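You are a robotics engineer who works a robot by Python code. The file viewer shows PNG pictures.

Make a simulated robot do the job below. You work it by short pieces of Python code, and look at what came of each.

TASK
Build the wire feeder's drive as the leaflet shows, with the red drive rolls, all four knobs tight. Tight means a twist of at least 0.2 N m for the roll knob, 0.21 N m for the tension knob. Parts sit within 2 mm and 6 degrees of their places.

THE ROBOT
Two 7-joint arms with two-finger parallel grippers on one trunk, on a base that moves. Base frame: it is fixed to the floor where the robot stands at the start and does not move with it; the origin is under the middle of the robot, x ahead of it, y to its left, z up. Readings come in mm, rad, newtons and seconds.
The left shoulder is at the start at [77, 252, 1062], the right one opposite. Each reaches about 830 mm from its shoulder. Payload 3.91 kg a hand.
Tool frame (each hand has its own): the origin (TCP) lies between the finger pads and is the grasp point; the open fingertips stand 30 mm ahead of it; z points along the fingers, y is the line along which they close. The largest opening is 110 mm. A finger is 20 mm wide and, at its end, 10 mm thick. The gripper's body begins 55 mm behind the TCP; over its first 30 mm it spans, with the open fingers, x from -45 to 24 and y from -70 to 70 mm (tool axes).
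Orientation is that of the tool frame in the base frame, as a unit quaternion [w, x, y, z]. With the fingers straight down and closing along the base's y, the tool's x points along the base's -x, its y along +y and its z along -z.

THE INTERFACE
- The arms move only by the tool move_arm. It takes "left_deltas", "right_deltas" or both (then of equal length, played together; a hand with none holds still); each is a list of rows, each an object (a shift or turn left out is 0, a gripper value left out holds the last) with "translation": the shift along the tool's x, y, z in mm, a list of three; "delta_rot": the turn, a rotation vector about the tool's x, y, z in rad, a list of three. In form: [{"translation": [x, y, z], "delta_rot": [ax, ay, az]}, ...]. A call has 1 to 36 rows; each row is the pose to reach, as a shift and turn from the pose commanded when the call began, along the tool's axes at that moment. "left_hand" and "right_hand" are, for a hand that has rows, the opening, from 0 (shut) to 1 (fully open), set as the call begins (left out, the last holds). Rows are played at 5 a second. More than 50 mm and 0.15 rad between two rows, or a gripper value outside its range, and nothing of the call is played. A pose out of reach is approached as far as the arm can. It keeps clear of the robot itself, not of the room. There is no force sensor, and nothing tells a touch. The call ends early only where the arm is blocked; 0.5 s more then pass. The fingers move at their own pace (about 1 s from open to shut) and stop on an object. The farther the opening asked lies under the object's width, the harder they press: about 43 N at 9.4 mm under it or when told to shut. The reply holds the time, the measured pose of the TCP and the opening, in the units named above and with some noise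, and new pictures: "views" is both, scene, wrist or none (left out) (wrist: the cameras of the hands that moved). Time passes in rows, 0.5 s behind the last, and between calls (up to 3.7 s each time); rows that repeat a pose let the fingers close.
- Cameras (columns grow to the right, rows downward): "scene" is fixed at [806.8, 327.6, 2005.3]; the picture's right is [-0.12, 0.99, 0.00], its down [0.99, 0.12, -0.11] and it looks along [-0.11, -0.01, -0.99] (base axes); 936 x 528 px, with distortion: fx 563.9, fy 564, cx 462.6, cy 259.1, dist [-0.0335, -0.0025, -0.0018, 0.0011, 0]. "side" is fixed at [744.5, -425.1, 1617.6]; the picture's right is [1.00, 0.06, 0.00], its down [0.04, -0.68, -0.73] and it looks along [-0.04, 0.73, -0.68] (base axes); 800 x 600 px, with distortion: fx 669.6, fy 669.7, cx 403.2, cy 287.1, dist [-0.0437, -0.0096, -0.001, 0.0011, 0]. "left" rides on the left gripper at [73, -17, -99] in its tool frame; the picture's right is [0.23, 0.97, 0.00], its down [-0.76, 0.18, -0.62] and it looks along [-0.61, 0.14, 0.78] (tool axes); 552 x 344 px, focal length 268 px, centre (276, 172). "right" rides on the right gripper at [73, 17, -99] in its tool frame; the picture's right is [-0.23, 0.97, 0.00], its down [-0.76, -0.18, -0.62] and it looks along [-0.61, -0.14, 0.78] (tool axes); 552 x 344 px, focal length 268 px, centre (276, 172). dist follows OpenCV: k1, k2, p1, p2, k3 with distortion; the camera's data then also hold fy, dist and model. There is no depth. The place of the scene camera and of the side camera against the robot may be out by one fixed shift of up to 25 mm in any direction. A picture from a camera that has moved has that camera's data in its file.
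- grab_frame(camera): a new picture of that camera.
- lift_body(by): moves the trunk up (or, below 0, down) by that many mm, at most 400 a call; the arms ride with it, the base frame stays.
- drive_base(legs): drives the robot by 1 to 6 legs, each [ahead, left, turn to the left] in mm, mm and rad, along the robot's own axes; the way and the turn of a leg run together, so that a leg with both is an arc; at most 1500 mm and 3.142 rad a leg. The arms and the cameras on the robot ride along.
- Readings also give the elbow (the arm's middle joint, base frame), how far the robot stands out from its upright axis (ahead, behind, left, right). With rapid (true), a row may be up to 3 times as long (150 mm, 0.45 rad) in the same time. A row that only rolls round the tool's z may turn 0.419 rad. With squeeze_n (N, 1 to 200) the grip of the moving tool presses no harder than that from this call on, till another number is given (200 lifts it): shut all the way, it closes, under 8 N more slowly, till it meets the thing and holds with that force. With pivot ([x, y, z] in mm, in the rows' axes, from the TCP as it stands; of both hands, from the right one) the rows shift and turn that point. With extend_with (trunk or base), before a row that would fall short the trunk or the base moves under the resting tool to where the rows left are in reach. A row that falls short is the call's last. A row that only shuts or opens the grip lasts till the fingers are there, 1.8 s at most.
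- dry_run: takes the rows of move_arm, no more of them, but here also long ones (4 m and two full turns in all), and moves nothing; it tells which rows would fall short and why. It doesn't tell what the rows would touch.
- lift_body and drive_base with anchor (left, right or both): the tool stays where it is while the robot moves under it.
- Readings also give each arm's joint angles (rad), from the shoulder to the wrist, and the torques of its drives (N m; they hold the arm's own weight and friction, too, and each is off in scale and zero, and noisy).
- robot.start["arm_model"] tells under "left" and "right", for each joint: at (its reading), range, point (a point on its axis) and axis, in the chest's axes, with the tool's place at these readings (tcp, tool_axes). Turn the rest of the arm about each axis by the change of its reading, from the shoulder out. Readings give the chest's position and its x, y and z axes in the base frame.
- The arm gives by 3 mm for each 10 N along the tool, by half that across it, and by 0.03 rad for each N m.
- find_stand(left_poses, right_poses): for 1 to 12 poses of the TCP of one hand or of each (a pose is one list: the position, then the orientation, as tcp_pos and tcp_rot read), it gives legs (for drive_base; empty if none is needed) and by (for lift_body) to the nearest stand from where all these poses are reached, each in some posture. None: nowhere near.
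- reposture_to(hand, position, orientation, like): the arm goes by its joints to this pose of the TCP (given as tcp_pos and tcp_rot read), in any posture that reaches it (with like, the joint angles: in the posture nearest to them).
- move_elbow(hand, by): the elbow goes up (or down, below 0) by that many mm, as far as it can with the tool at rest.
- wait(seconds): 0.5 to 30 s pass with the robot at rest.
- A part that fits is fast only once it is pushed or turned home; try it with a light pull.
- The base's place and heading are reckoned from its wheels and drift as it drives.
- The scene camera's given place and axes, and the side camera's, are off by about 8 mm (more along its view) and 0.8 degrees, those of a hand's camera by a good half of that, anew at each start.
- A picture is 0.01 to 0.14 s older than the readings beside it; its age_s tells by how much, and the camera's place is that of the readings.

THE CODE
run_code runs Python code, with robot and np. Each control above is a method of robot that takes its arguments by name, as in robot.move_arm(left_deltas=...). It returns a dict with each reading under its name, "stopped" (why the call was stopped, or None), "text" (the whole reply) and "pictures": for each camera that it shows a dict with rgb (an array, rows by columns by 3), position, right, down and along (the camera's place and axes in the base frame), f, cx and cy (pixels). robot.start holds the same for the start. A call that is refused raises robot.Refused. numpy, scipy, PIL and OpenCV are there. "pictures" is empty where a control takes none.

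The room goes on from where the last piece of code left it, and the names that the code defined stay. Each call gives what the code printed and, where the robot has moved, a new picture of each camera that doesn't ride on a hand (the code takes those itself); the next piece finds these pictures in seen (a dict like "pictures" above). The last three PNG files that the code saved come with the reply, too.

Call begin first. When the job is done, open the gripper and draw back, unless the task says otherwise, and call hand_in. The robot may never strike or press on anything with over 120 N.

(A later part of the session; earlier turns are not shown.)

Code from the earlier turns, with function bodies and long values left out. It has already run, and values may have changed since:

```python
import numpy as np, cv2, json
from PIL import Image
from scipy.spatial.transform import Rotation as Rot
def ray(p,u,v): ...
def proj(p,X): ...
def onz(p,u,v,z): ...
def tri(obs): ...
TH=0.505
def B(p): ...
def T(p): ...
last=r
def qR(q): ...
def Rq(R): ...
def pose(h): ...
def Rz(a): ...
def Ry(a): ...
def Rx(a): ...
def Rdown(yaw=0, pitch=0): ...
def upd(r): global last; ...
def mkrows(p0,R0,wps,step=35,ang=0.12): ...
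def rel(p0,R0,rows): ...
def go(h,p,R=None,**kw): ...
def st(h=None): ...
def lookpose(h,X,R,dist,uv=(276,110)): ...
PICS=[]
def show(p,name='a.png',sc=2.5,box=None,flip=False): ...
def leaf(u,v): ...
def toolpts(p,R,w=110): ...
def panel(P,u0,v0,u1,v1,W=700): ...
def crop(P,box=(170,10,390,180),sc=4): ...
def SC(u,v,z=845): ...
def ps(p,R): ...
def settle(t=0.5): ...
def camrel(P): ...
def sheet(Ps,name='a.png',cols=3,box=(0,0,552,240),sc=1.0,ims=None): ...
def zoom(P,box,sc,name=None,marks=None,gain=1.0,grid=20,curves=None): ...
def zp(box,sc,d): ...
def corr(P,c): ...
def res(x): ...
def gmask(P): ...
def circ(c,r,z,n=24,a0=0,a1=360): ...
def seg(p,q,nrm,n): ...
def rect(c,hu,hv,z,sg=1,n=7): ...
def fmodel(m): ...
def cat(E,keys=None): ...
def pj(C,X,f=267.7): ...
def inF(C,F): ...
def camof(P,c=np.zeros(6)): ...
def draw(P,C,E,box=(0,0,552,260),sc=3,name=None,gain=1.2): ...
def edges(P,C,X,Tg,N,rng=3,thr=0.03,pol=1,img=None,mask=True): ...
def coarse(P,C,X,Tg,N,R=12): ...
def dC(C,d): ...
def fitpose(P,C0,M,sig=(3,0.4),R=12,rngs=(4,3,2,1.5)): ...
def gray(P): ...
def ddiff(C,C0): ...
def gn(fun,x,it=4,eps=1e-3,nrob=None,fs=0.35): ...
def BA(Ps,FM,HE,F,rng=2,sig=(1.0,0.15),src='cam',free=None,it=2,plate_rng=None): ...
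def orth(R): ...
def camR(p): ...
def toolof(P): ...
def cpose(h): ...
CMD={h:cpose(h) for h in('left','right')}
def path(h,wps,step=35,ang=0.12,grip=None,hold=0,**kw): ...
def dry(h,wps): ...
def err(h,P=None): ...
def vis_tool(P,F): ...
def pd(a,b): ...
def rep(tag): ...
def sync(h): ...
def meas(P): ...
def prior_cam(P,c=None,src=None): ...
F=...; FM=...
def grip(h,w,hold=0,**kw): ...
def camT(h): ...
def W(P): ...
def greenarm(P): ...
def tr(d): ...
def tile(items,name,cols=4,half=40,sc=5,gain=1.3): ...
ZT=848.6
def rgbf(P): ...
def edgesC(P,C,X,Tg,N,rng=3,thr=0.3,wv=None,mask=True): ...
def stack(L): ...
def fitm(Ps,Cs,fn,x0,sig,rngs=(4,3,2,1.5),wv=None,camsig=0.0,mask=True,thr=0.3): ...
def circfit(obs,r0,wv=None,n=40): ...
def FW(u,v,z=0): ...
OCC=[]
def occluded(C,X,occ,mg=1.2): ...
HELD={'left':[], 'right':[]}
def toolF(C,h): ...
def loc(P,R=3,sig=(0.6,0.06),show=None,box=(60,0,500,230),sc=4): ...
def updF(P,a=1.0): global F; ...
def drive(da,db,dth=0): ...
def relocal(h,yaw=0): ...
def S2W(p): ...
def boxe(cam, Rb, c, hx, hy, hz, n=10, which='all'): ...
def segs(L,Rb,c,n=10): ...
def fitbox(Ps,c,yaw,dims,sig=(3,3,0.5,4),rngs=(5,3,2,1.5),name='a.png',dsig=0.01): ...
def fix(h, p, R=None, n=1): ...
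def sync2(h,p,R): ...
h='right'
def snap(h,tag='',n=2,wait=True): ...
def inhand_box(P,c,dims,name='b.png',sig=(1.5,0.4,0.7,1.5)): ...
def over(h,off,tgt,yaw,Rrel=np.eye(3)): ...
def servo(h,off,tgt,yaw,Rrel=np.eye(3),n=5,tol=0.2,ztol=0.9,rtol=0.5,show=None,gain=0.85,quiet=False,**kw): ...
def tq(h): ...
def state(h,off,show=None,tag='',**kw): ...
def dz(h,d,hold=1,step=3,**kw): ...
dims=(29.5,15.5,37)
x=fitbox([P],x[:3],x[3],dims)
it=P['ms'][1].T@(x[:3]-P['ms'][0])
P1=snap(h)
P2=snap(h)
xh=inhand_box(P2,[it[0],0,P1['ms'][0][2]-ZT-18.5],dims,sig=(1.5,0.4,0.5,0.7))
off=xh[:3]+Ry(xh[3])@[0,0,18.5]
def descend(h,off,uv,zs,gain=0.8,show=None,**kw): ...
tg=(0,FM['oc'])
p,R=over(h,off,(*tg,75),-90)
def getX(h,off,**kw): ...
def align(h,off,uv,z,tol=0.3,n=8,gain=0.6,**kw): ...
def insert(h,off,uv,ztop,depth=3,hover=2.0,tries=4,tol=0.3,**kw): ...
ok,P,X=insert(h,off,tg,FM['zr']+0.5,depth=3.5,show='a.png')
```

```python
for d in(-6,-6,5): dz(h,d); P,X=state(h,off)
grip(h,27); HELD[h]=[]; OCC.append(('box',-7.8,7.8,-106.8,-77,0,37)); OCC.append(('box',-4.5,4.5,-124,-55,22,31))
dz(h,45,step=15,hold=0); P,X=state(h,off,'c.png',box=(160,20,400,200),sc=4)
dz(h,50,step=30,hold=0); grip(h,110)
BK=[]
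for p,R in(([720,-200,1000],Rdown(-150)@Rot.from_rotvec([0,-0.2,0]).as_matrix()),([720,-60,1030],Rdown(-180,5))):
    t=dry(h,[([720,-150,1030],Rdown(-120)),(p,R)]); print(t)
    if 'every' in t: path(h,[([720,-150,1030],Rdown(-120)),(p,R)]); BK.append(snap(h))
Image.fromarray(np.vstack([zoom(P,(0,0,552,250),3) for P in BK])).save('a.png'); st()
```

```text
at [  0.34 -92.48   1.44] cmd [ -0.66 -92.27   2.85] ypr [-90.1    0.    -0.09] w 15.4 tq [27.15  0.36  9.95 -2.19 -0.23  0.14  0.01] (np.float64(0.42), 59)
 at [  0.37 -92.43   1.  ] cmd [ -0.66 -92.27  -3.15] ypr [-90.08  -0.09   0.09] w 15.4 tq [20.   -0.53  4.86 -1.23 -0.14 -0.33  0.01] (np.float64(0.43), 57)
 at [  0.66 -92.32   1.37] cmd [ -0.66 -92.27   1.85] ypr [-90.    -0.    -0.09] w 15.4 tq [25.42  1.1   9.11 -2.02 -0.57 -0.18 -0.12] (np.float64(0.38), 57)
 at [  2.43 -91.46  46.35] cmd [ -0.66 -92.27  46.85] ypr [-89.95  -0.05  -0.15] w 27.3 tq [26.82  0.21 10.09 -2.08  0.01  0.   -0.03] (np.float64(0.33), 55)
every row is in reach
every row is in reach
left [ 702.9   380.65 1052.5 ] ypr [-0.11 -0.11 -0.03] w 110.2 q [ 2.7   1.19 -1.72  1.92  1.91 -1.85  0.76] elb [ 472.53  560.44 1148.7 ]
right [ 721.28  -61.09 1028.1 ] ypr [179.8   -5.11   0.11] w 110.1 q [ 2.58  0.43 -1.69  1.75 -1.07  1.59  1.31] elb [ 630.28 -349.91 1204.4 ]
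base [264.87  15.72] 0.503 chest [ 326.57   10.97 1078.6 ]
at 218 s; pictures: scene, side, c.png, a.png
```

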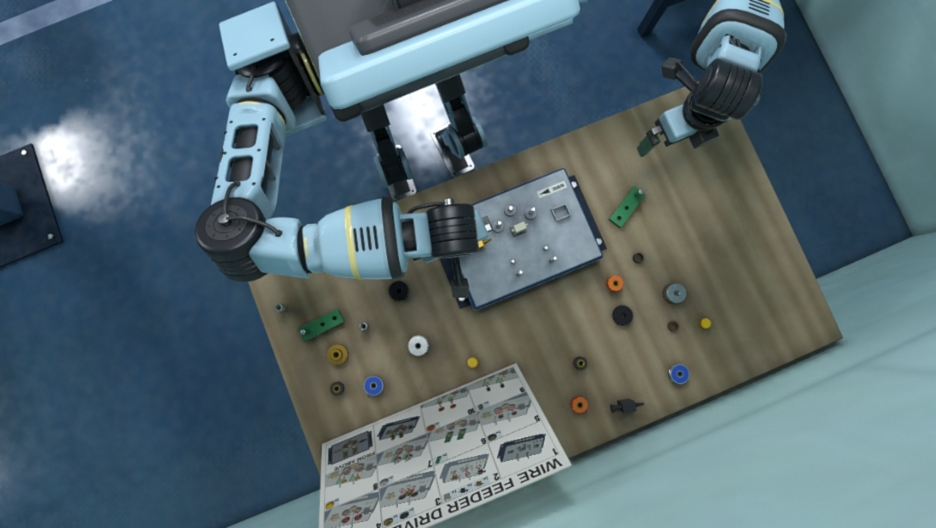

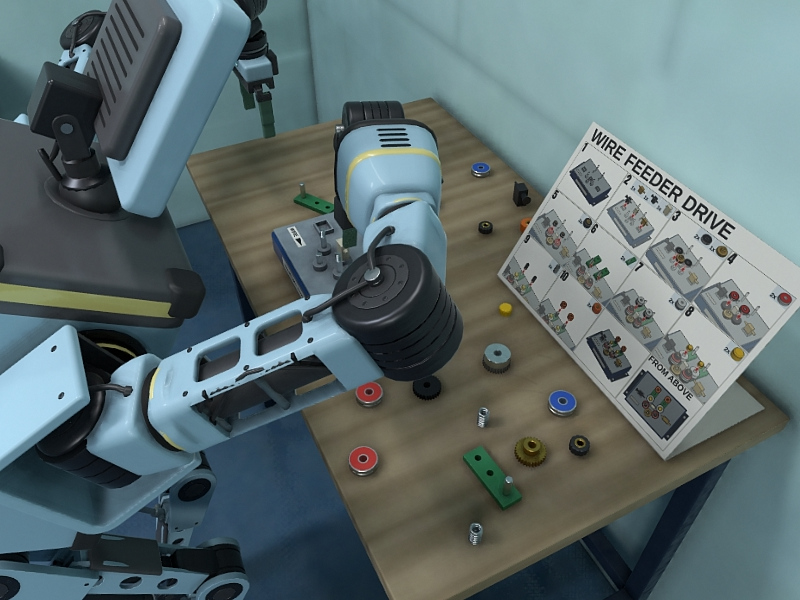

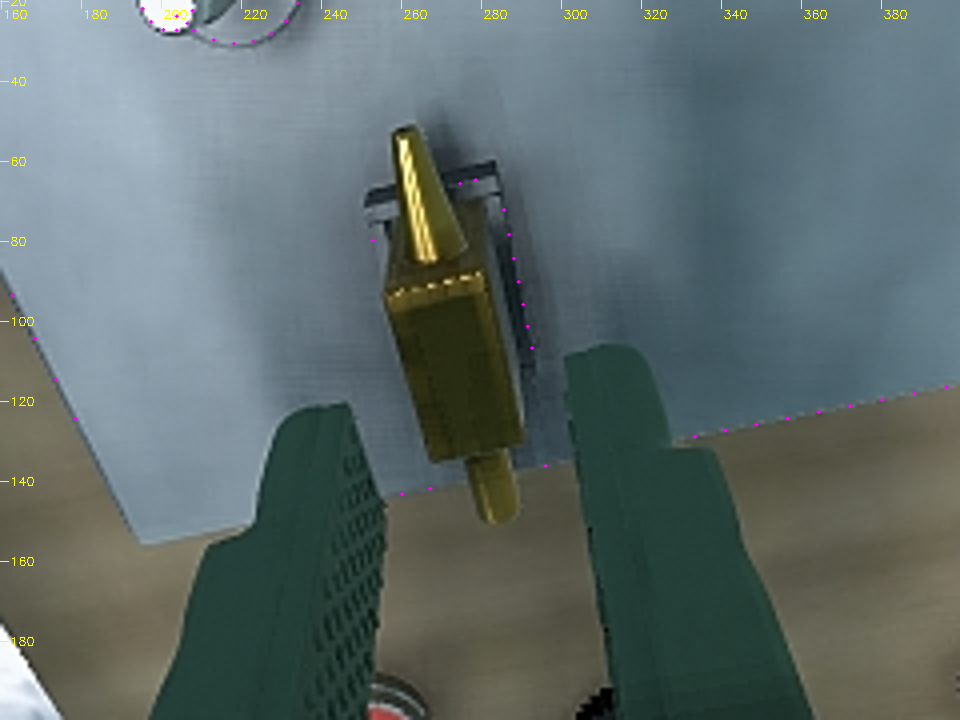

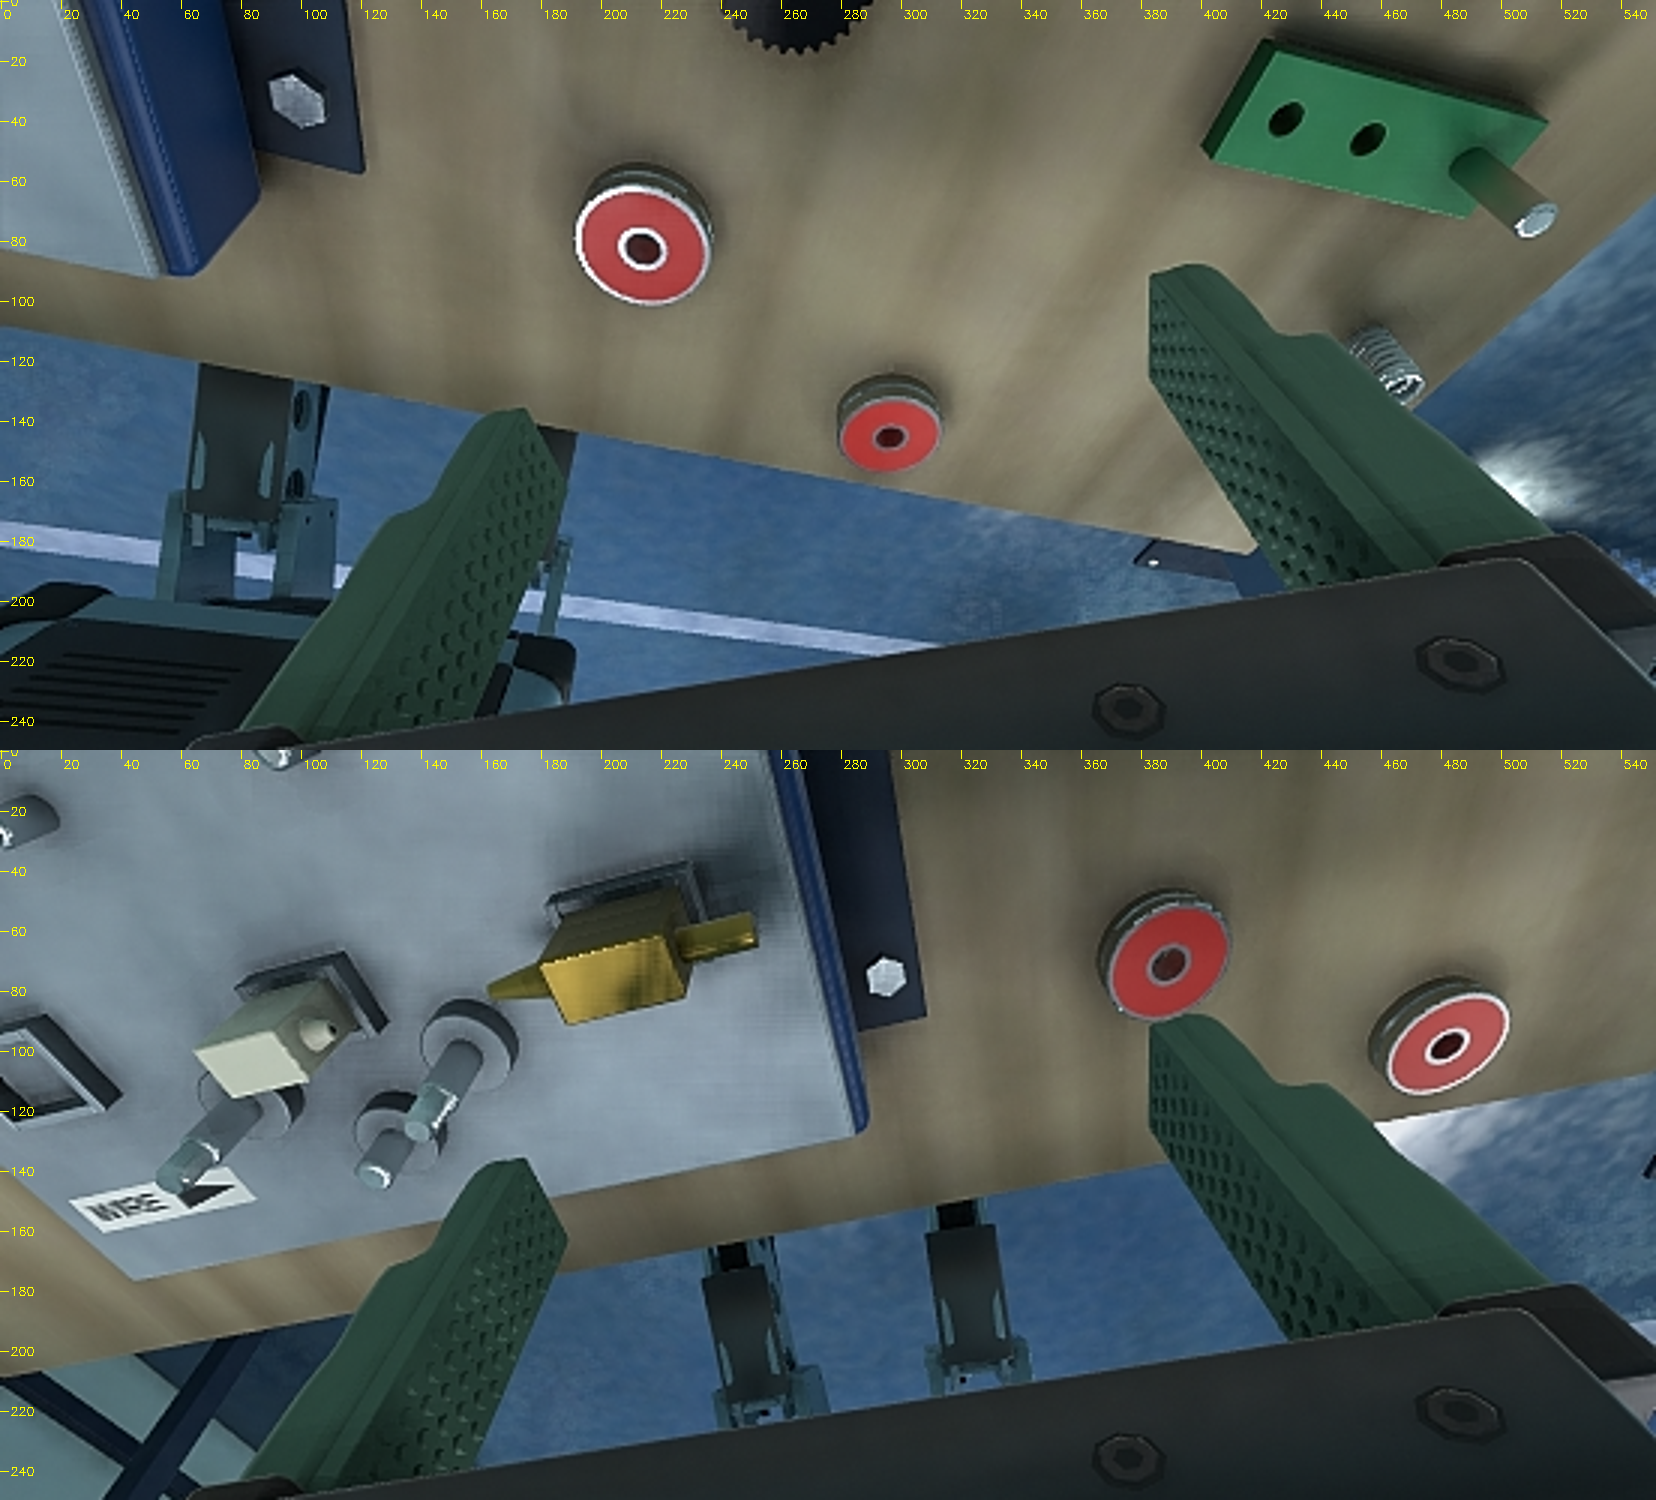

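```python
BK=[]
for p,R in(([700,-60,1030],Rdown(-180,32)),([700,-220,1030],Rdown(-195,32))):
    t=dry(h,[(p,R)]); print(t)
    if 'every' in t: go(h,p,R); BK.append(snap(h))
Image.fromarray(np.vstack([zoom(P,(0,0,552,250),3,gain=1.5) for P in BK])).save('a.png'); st()
```

```text
every row is in reach
every row is in reach
left [ 702.95  380.73 1052.4 ] ypr [-0.11  0.    0.  ] w 110.2 q [ 2.7   1.19 -1.72  1.92  1.91 -1.86  0.76] elb [ 471.37  562.69 1148.6 ]
right [ 699.08 -220.09 1028.6 ] ypr [164.99 -31.96   0.2 ] w 110.1 q [ 2.51  0.82 -1.74  1.7  -0.77  1.87  1.24] elb [ 578.63 -463.62 1157.  ]
base [264.87  15.72] 0.503 chest [ 327.42   12.1  1078.5 ]
at 221 s; pictures: scene, side, a.png
```

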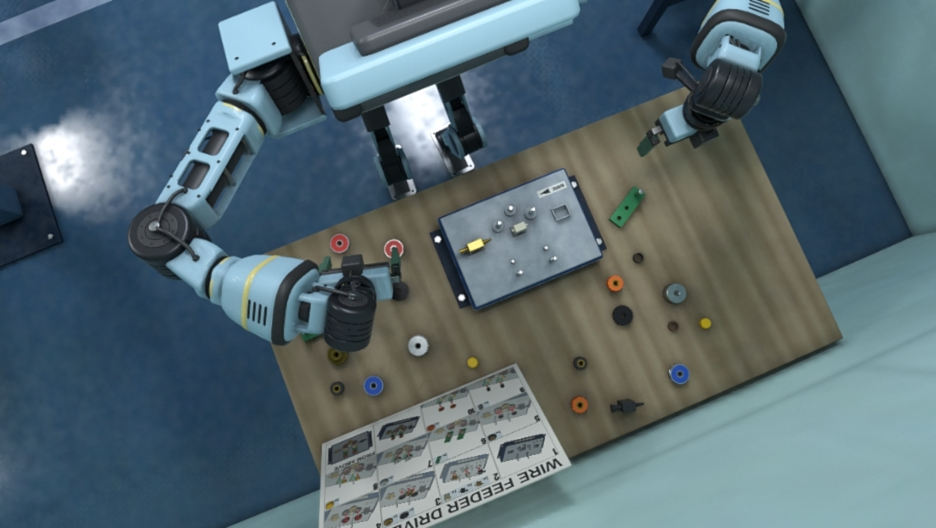

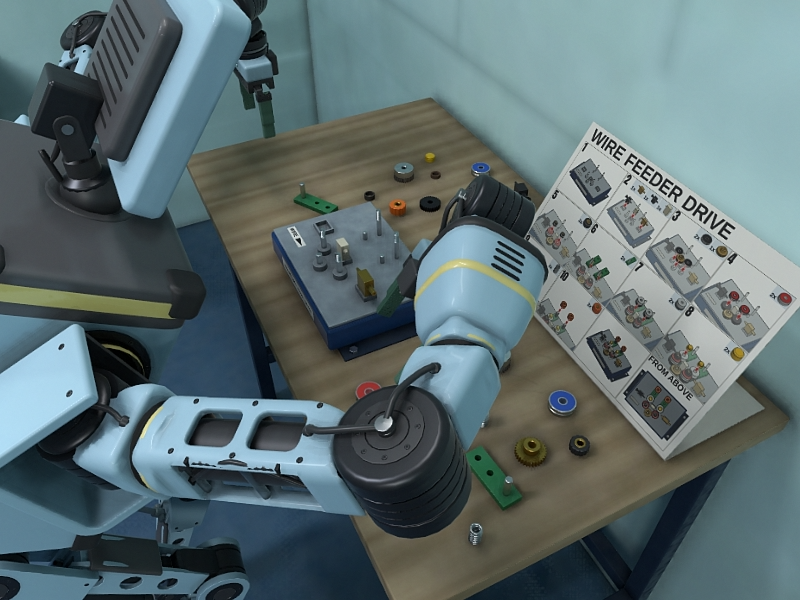

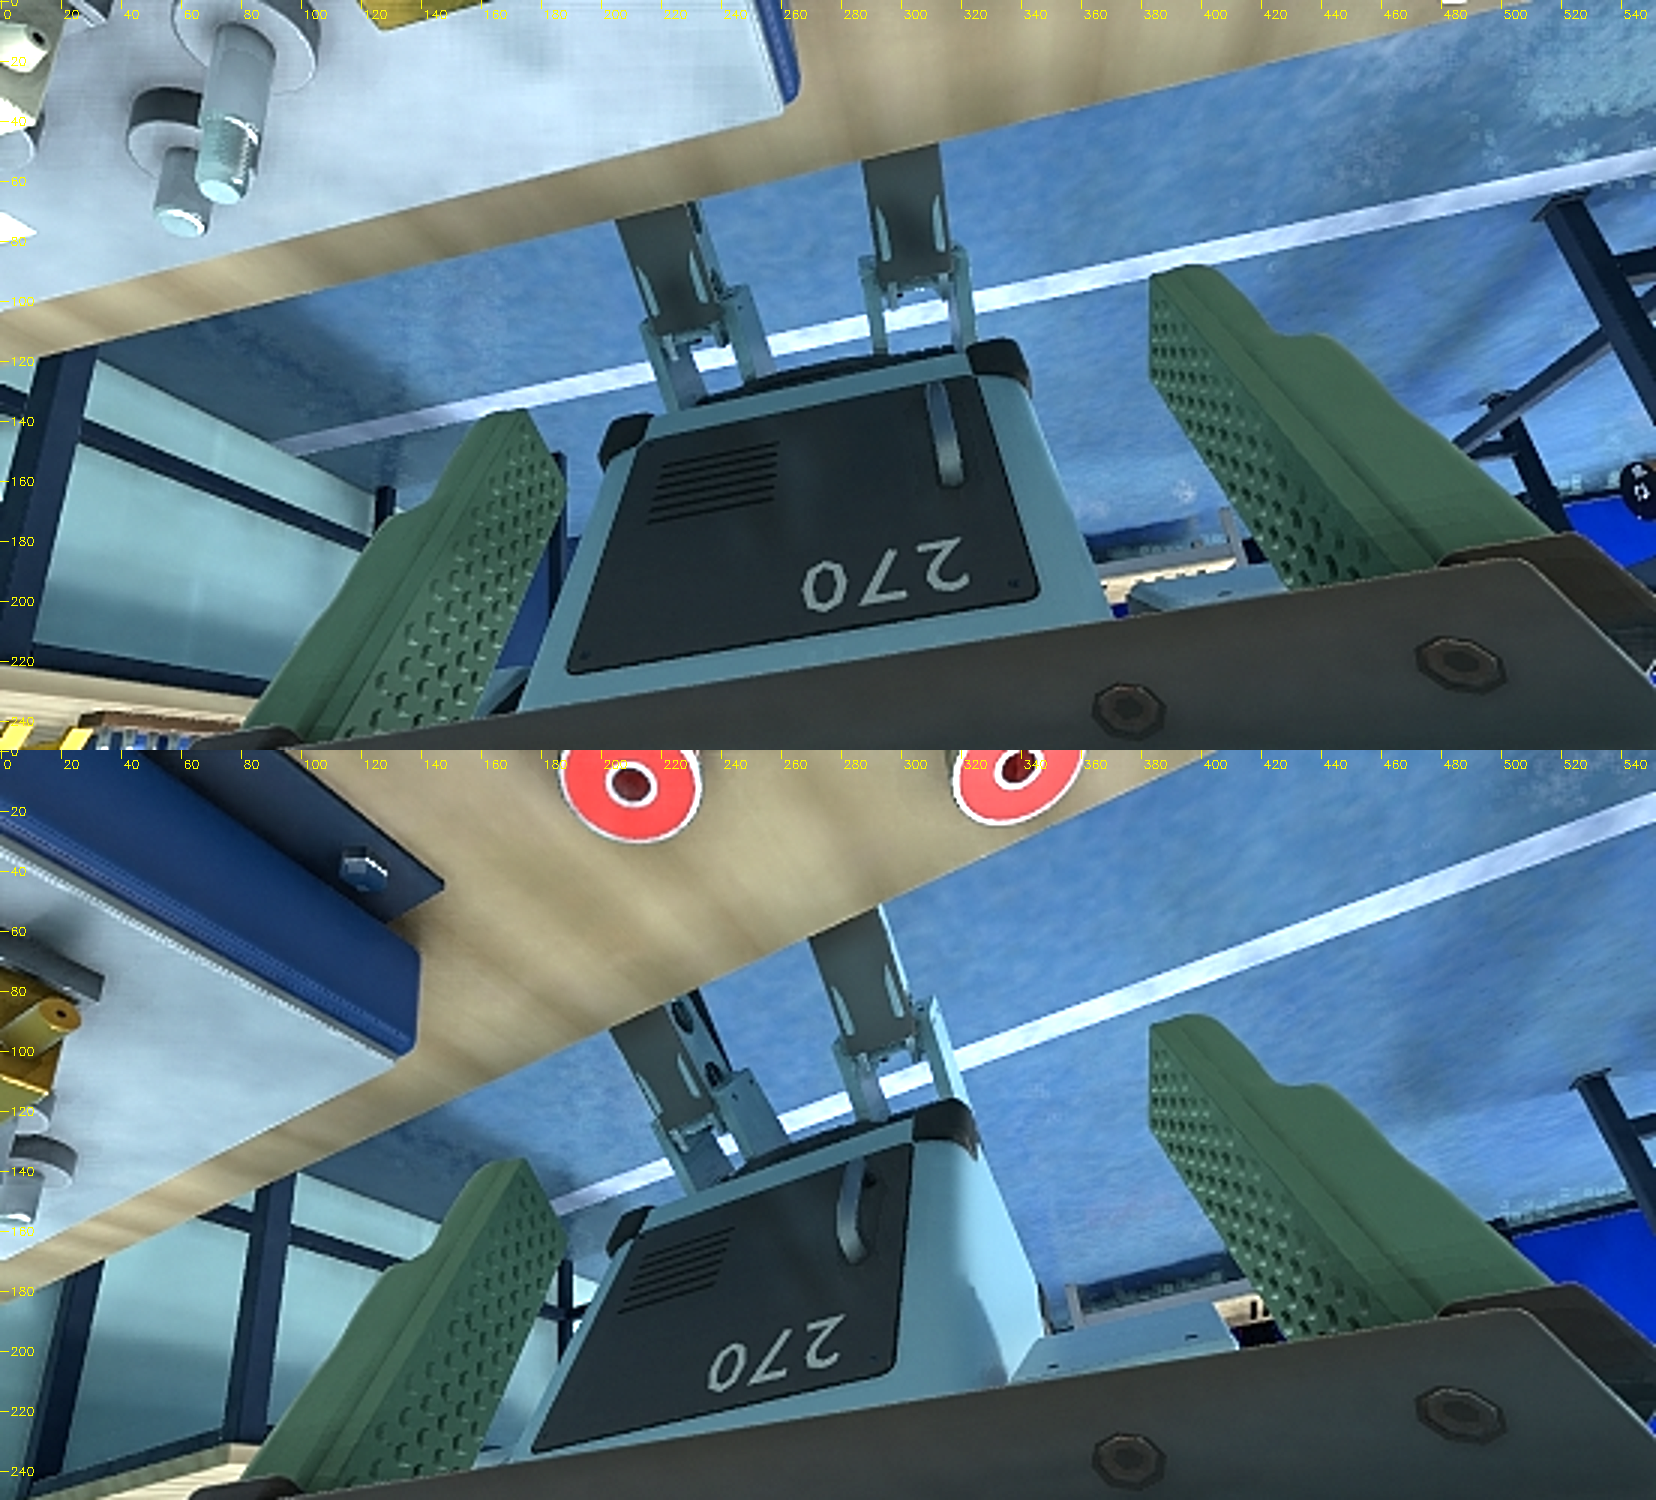

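```python
a,b=[W(P) for P in BK]
for n,(u1,u2) in {'panel top right':((346,199),(297,208)),'panel top left':((188.5,224),(176.5,233.5)),'panel bottom right':((325,125),(304,130)),'handle top':((317,161),(285,170)),'handle bot':((311,127),(286,136)),'kneeR':((300,50),(281,57))}.items():
    X,e=tri([(a,*u1),(b,*u2)]); print(n,X,'ahead of base',X[0]-264.9,e)
print(onz(a,100,97,ZT),onz(a,400,26,ZT),onz(b,200,93,ZT))
print(tri([(seen['side'],230,590),(seen['scene'],392,165)]), T(tri([(seen['side'],230,590),(seen['scene'],392,165)])[0]))
path(h,[([720,-260,1030],Rdown(-100)),([700,-300,1030],Rdown(0))])
```

```text
panel top right [ 397.79 -117.81  982.9 ] ahead of base 132.89435817407445 [0.6, 0.5]
panel top left [395.58 143.3  980.1 ] ahead of base 130.68349131398185 [1.1, 0.9]
panel bottom right [ 277.18 -119.92  784.8 ] ahead of base 12.279515761500704 [0.8, 0.8]
handle top [345.57 -86.57 892.41] ahead of base 80.66966856223883 [0.5, 0.5]
handle bot [314.44 -88.22 804.07] ahead of base 49.5440984012846 [0.4, 0.3]
kneeR [287.37 -98.19 571.42] ahead of base 22.471603298820696 [1.4, 1.4]
[578.15 161.54 848.6 ] [ 574.   -193.62  848.6 ] [575.4  -74.81 848.6 ]
(array([388.52,  68.11, 386.38]), [4.7, 3.0]) [ 372.98 -128.36  386.38]
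at 228 s; pictures: scene, side
```

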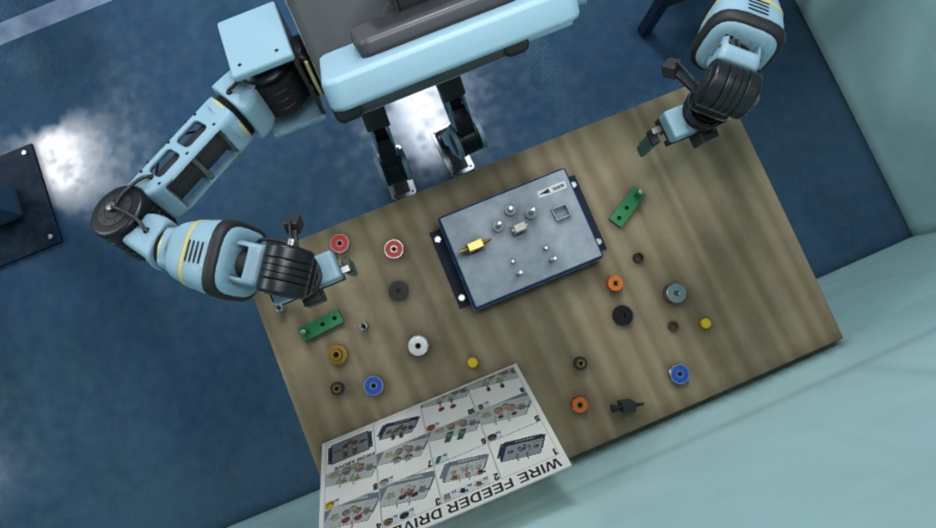

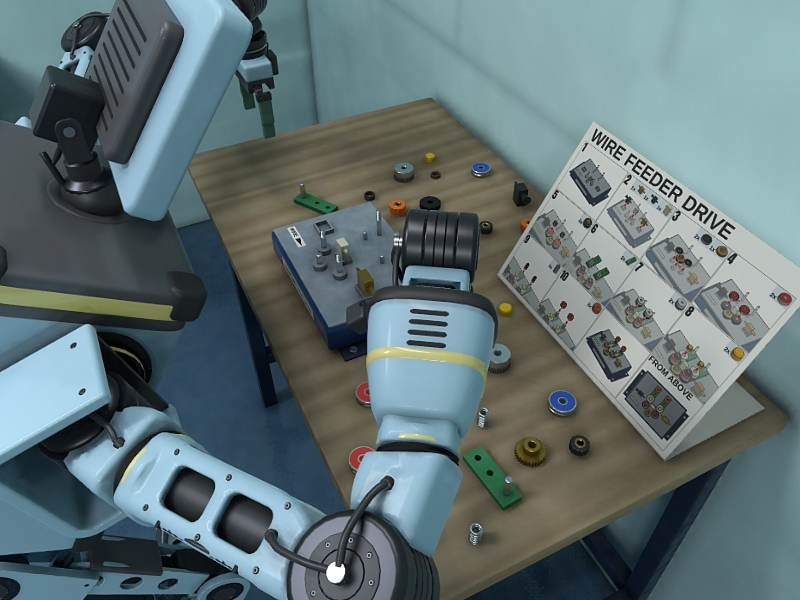

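```python
go('right',[630,-340,1040],Rdown(0)); go('left',[720,330,1050],Rdown(0))
def basepos(): x,y,hd=last['robot x, y, heading']; return T([x,y,0])[:2],hd
def driveto(a,b):
    (a0,b0),hd=basepos(); d=Rz(-np.degrees(hd-TH))@np.array([a-a0,b-b0,0]); drive(float(d[0]),float(d[1]),0)
driveto(410,-70); st()
driveto(458,-70); st()
h='left'
print(dry(h,[([1100,160,1000],Rdown(0)),([1143,152,940],Rdown(-112)),([1143,152,894],Rdown(-112))]))
print(dry(h,[([1100,160,1000],Rdown(0)),([1143,152,940],Rdown(68)),([1143,152,894],Rdown(68))]))
```

```text
base [407.97 -71.62] 0.507
left [ 862.21  244.7  1051.  ] ypr [-0.11  0.    0.  ] w 110.2 q [ 2.67  1.06 -1.69  1.91  1.94 -1.81  0.87] elb [ 652.2   455.52 1156.4 ]
right [ 773.91 -424.74 1038.5 ] ypr [-0.33 -0.25 -0.42] w 110.1 q [ 2.44  1.32 -1.33  2.21 -1.18  1.95 -2.17] elb [ 591.31 -638.48 1104.4 ]
base [407.97 -71.62] 0.507 chest [ 472.38  -72.72 1075.6 ]
base [463.08 -71.57] 0.502
left [ 914.74  247.32 1049.8 ] ypr [-0.11 -0.11 -0.03] w 110.2 q [ 2.67  1.06 -1.69  1.91  1.94 -1.81  0.87] elb [ 704.29  455.29 1157.2 ]
right [ 825.   -422.02 1040.4 ] ypr [-0.33 -0.25 -0.42] w 110.1 q [ 2.44  1.32 -1.33  2.21 -1.18  1.95 -2.17] elb [ 644.   -639.27 1104.4 ]
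base [463.08 -71.57] 0.502 chest [ 521.54  -70.41 1076.7 ]
every row is in reach
every row is in reach
at 235 s; pictures: scene, side
```

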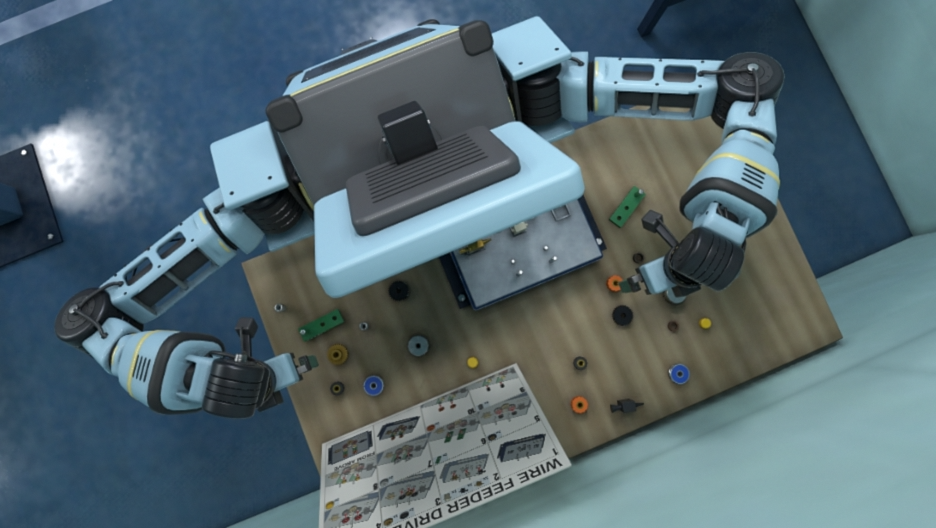

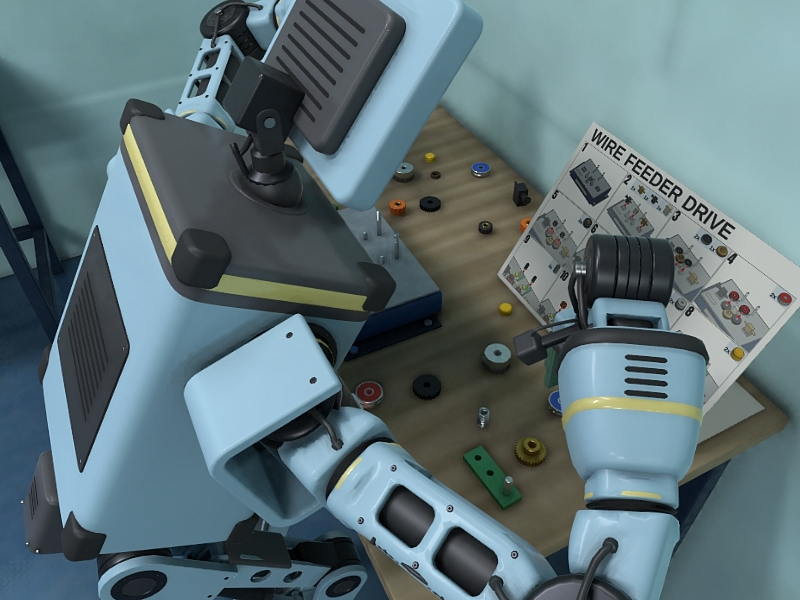

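```python
print('wall',[SC(u,v,0) for u,v in((818,276),(912,236),(232,527),(318,490))],'table far edge',SC(843,339,ZT),SC(575,458,ZT))
h='left'; SL=[]
views=[(0,0,(950,280),225),(50,0,(960,280),225),(0,5,(1040,330),225),(0,10,(1070,100),225),(-40,10,(1090,130),225),(30,10,(1110,150),225)]
for yaw,pit,c,d in views:
    R=Rdown(yaw,pit); p=lookpose(h,[c[0],c[1],858],R,d,(276,90))
    tp=toolpts(p,R); t=dry(h,[(p,R)])
    if tp[:,2].min()<915 or 'every' not in t or tp[:,1].min()<15: print('skip',yaw,pit,c,tp[:,2].min(),tp[:,1].min(),t); continue
    go(h,p,R); P=snap(h,'sv'); SL.append(P); print(P['id'],yaw,pit,P['tcp'],last['chest position'][2])
sheet(SL,cols=2,box=(0,0,552,250),sc=1.6)
```

```text
wall [array([1204.73, 1142.78,    0.  ]), array([1207.97, 1536.69,    0.  ]), array([ 1224.77, -1111.95,     0.  ]), array([1217.81, -788.12,    0.  ])] table far edge [1198.73  607.58  848.6 ] [1203.39    0.76  848.6 ]
136 0 0 [940.24 277.32 970.5 ] 1076.7
137 50 0 [955.76 274.   968.9 ] 1072.1
138 0 5 [1023.54  329.42  967.8 ] 1073.0
139 0 10 [1042.98   98.15  965.8 ] 1076.9
140 -40 10 [1067.87  146.89  964.5 ] 1078.3
141 30 10 [1086.7   135.91  966.8 ] 1071.7
at 248 s; pictures: scene, side, a.png
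```

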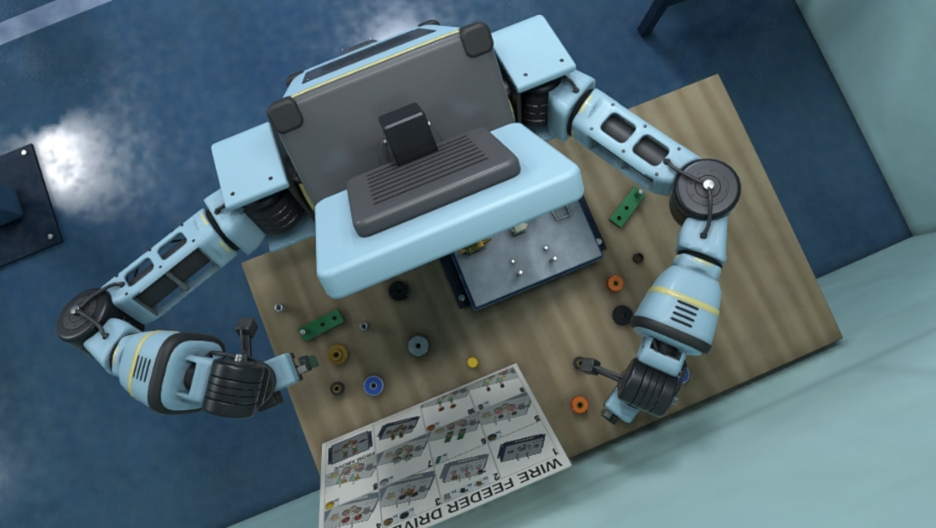

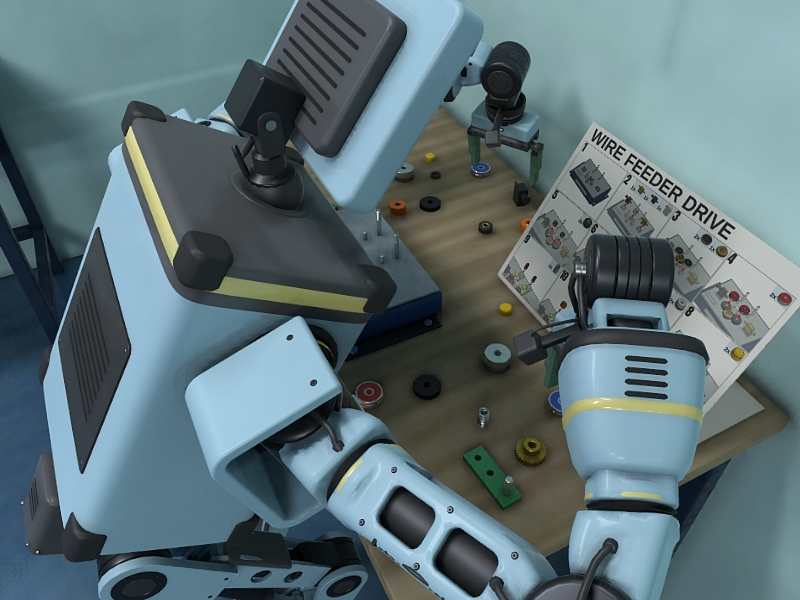

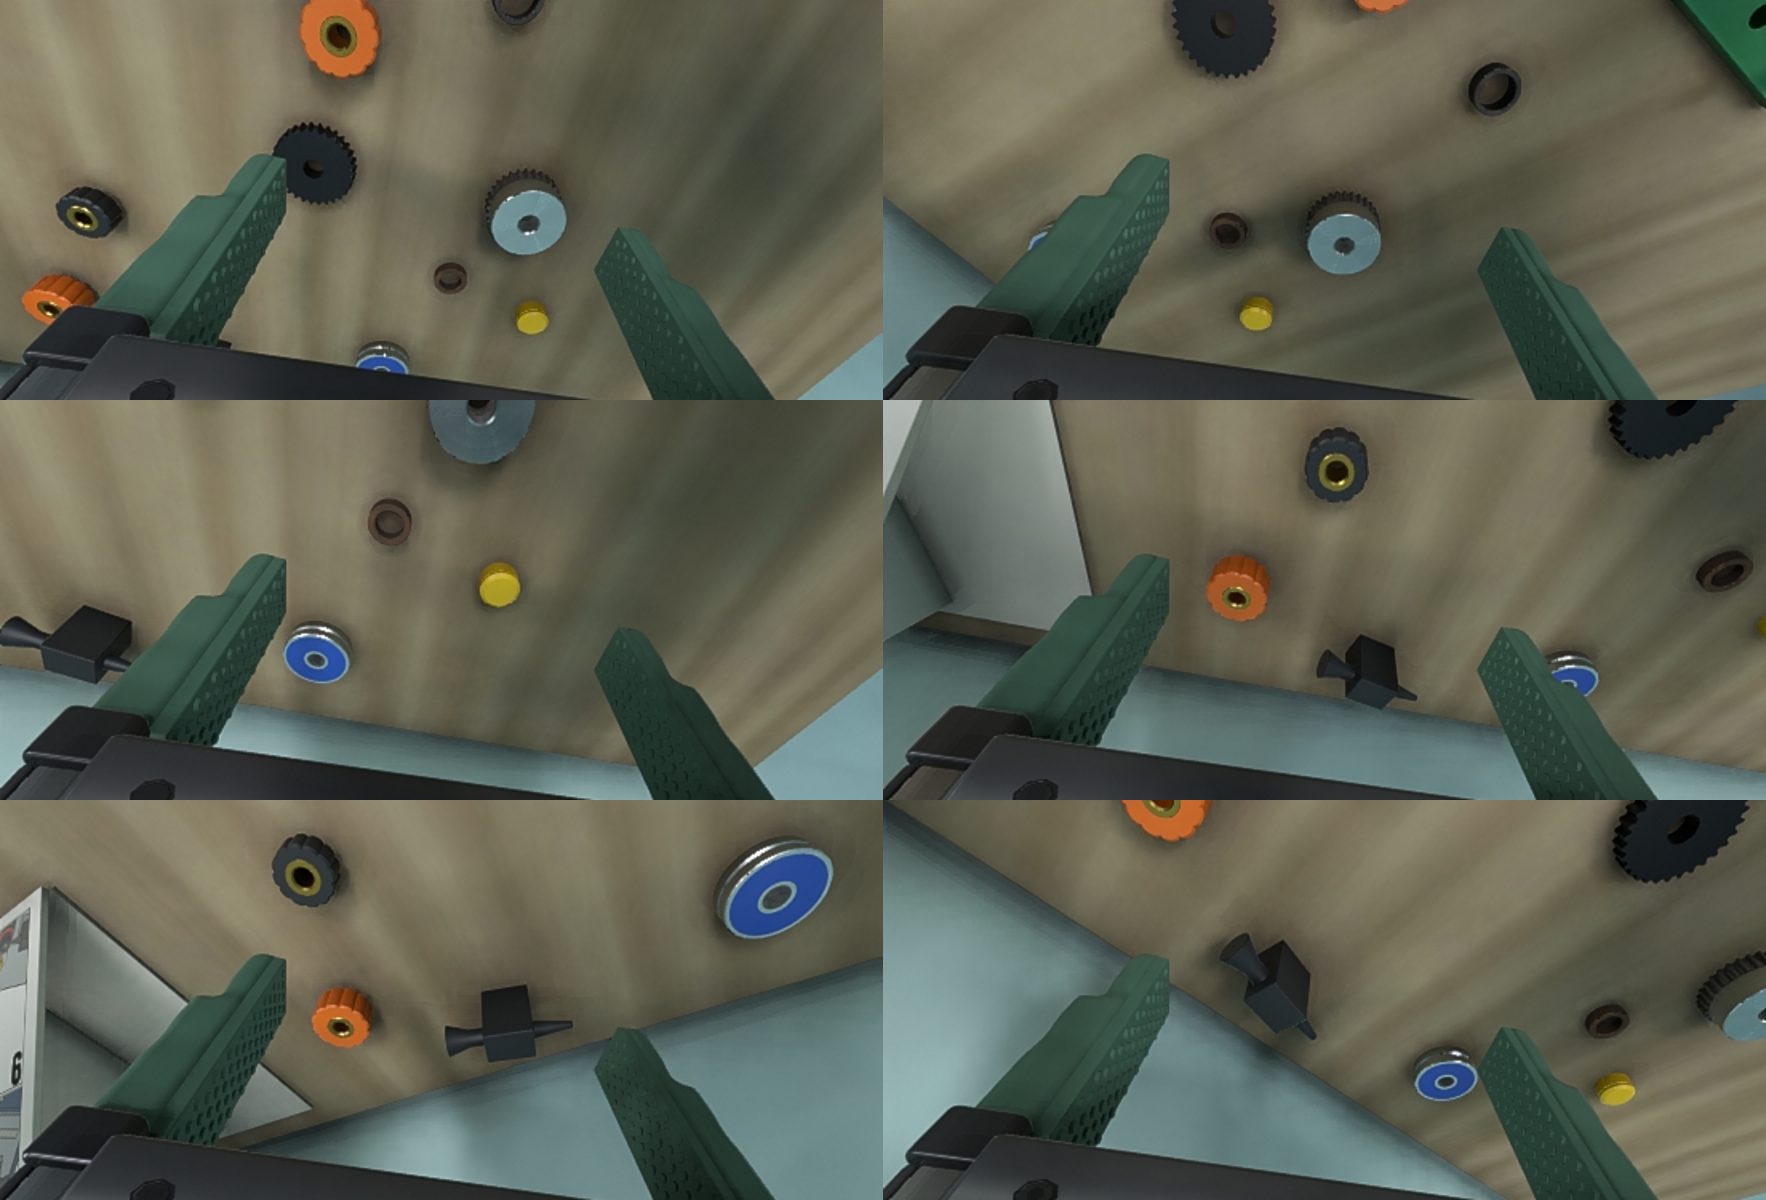

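```python
tile([(PICS[138],(45,152)),(PICS[139],(303,170)),(PICS[140],(318,140)),(PICS[141],(245,115))],'a.png',cols=2,half=48,sc=8,gain=2.2)
print([onz(W(PICS[139]),u,v,ZT) for u,v in((170,167.5),(370,201))],[onz(W(PICS[141]),u,v,ZT) for u,v in((20,17),(340,220))],[onz(W(PICS[140]),u,v,ZT) for u,v in((230,189),(540,102))])
```

```text
[array([1195.84,    3.17,  848.6 ]), array([1195.84,  244.14,  848.6 ])] [array([1197.95,  -17.56,  848.6 ]), array([1201.55,  349.91,  848.6 ])] [array([1187.44,   12.65,  848.6 ]), array([1198.31,  316.26,  848.6 ])]
at 248 s; pictures: a.png
```

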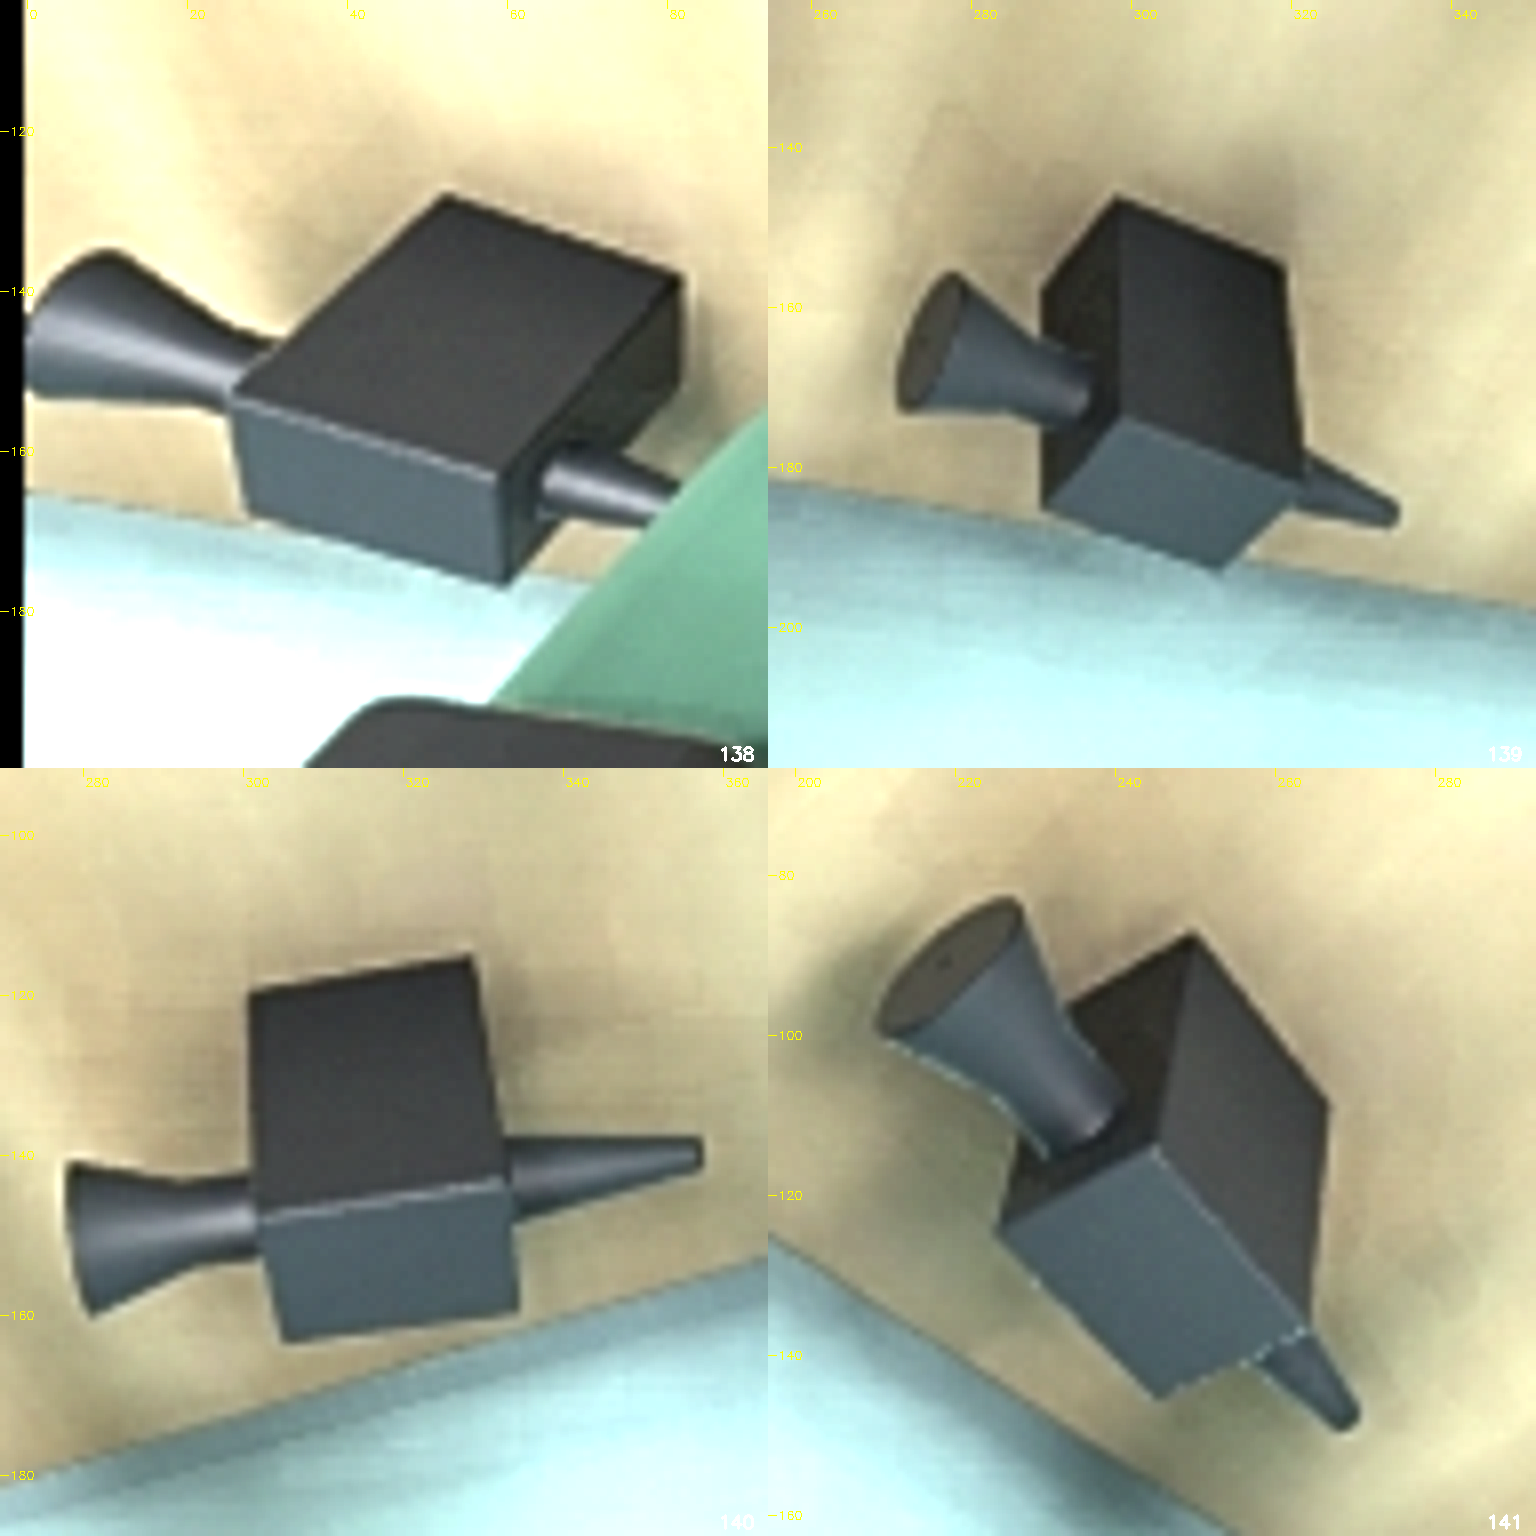

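```python
ic={'A':{138:(25.3,153),139:(299,173.7),140:(302,148),141:(245,114)},'B':{138:(59,163.5),139:(321.5,182),140:(332.7,143),141:(264.3,137)},'C':{138:(59.5,177.3),139:(311,193),140:(334.5,159),141:(245.5,145.8)},'D':{138:(27.3,167.3),139:(288.5,185),140:(304.8,163.5),141:(225,124)},'A_':{138:(52.3,127.3),139:(298.3,146),140:(300.6,120),141:(249.7,87)}}
IX={}
for k,d in ic.items(): IX[k],e=tr(d); print(k,IX[k],e)
ci=np.mean([IX[k] for k in 'ABCD'],0); d=IX['B']-IX['A']+IX['C']-IX['D']; ywi=np.degrees(np.arctan2(d[1],d[0])); print(ci,ywi,np.linalg.norm(d)/2,np.linalg.norm(IX['D']-IX['A']))
x=fitbox([PICS[i] for i in(141,140,139,138)],[ci[0],ci[1],ZT+18.5],ywi,(25.5,19.5,37),dsig=0.5,rngs=(2,1.5))
def handpts():
    P=[[x,y,z] for x in(-45,24) for y in(-70,70) for z in(-55,-85)]+[[x,y,z] for x in(-45,35) for y in(-70,70) for z in(-85,-110)]
    P+=[[55*np.cos(t),55*np.sin(t),z] for t in np.arange(0,6.3,0.4) for z in(-130,-240)]+[[73+a,b,-99+c] for a in(-18,18) for b in(-38,38) for c in(-25,15)]
    return np.array(P,float)
for yaw in(ywi,ywi-180):
  for pit in(0,15,25,35,-15,-25,-35):
    R=Rdown(yaw,pit); g=np.array([ci[0],ci[1],ZT+27]); p=g-R@[0,0,19]; Q=p+handpts()@R.T
    print(round(yaw),pit,'max a',Q[:,0].max().round(),'min b',Q[:,1].min().round(),'min z',Q[:,2].min().round())
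```

```text
A [1128.56  132.1   885.92] [0.6, 0.4, 0.5, 0.8]
B [1134.82  156.19  885.84] [0.5, 0.8, 0.6, 1.1]
C [1152.72  151.59  886.25] [0.4, 0.5, 0.5, 0.6]
D [1146.66  126.94  885.89] [0.5, 0.3, 0.5, 0.7]
A_ [1128.41  131.98  849.11] [0.6, 0.1, 0.6, 0.4]
[1140.69  141.71  885.98] 75.81252744108778 25.136919951945533 18.814850452667443
box [1140.57  141.61  867.72   75.59   25.24   19.71   36.54] 0.22 312
76 0 max a 1220.0 min b 44.0 min z 950.0
76 15 max a 1215.0 min b 11.0 min z 941.0
76 25 max a 1211.0 min b -15.0 min z 930.0
76 35 max a 1207.0 min b -48.0 min z 908.0
76 -15 max a 1227.0 min b 73.0 min z 935.0
76 -25 max a 1232.0 min b 95.0 min z 924.0
76 -35 max a 1236.0 min b 117.0 min z 910.0
-104 0 max a 1217.0 min b 81.0 min z 950.0
-104 15 max a 1225.0 min b 101.0 min z 941.0
-104 25 max a 1230.0 min b 115.0 min z 930.0
-104 35 max a 1234.0 min b 130.0 min z 908.0
-104 -15 max a 1210.0 min b 24.0 min z 935.0
-104 -25 max a 1206.0 min b -14.0 min z 924.0
-104 -35 max a 1203.0 min b -48.0 min z 910.0
at 248 s; pictures: a.png
```

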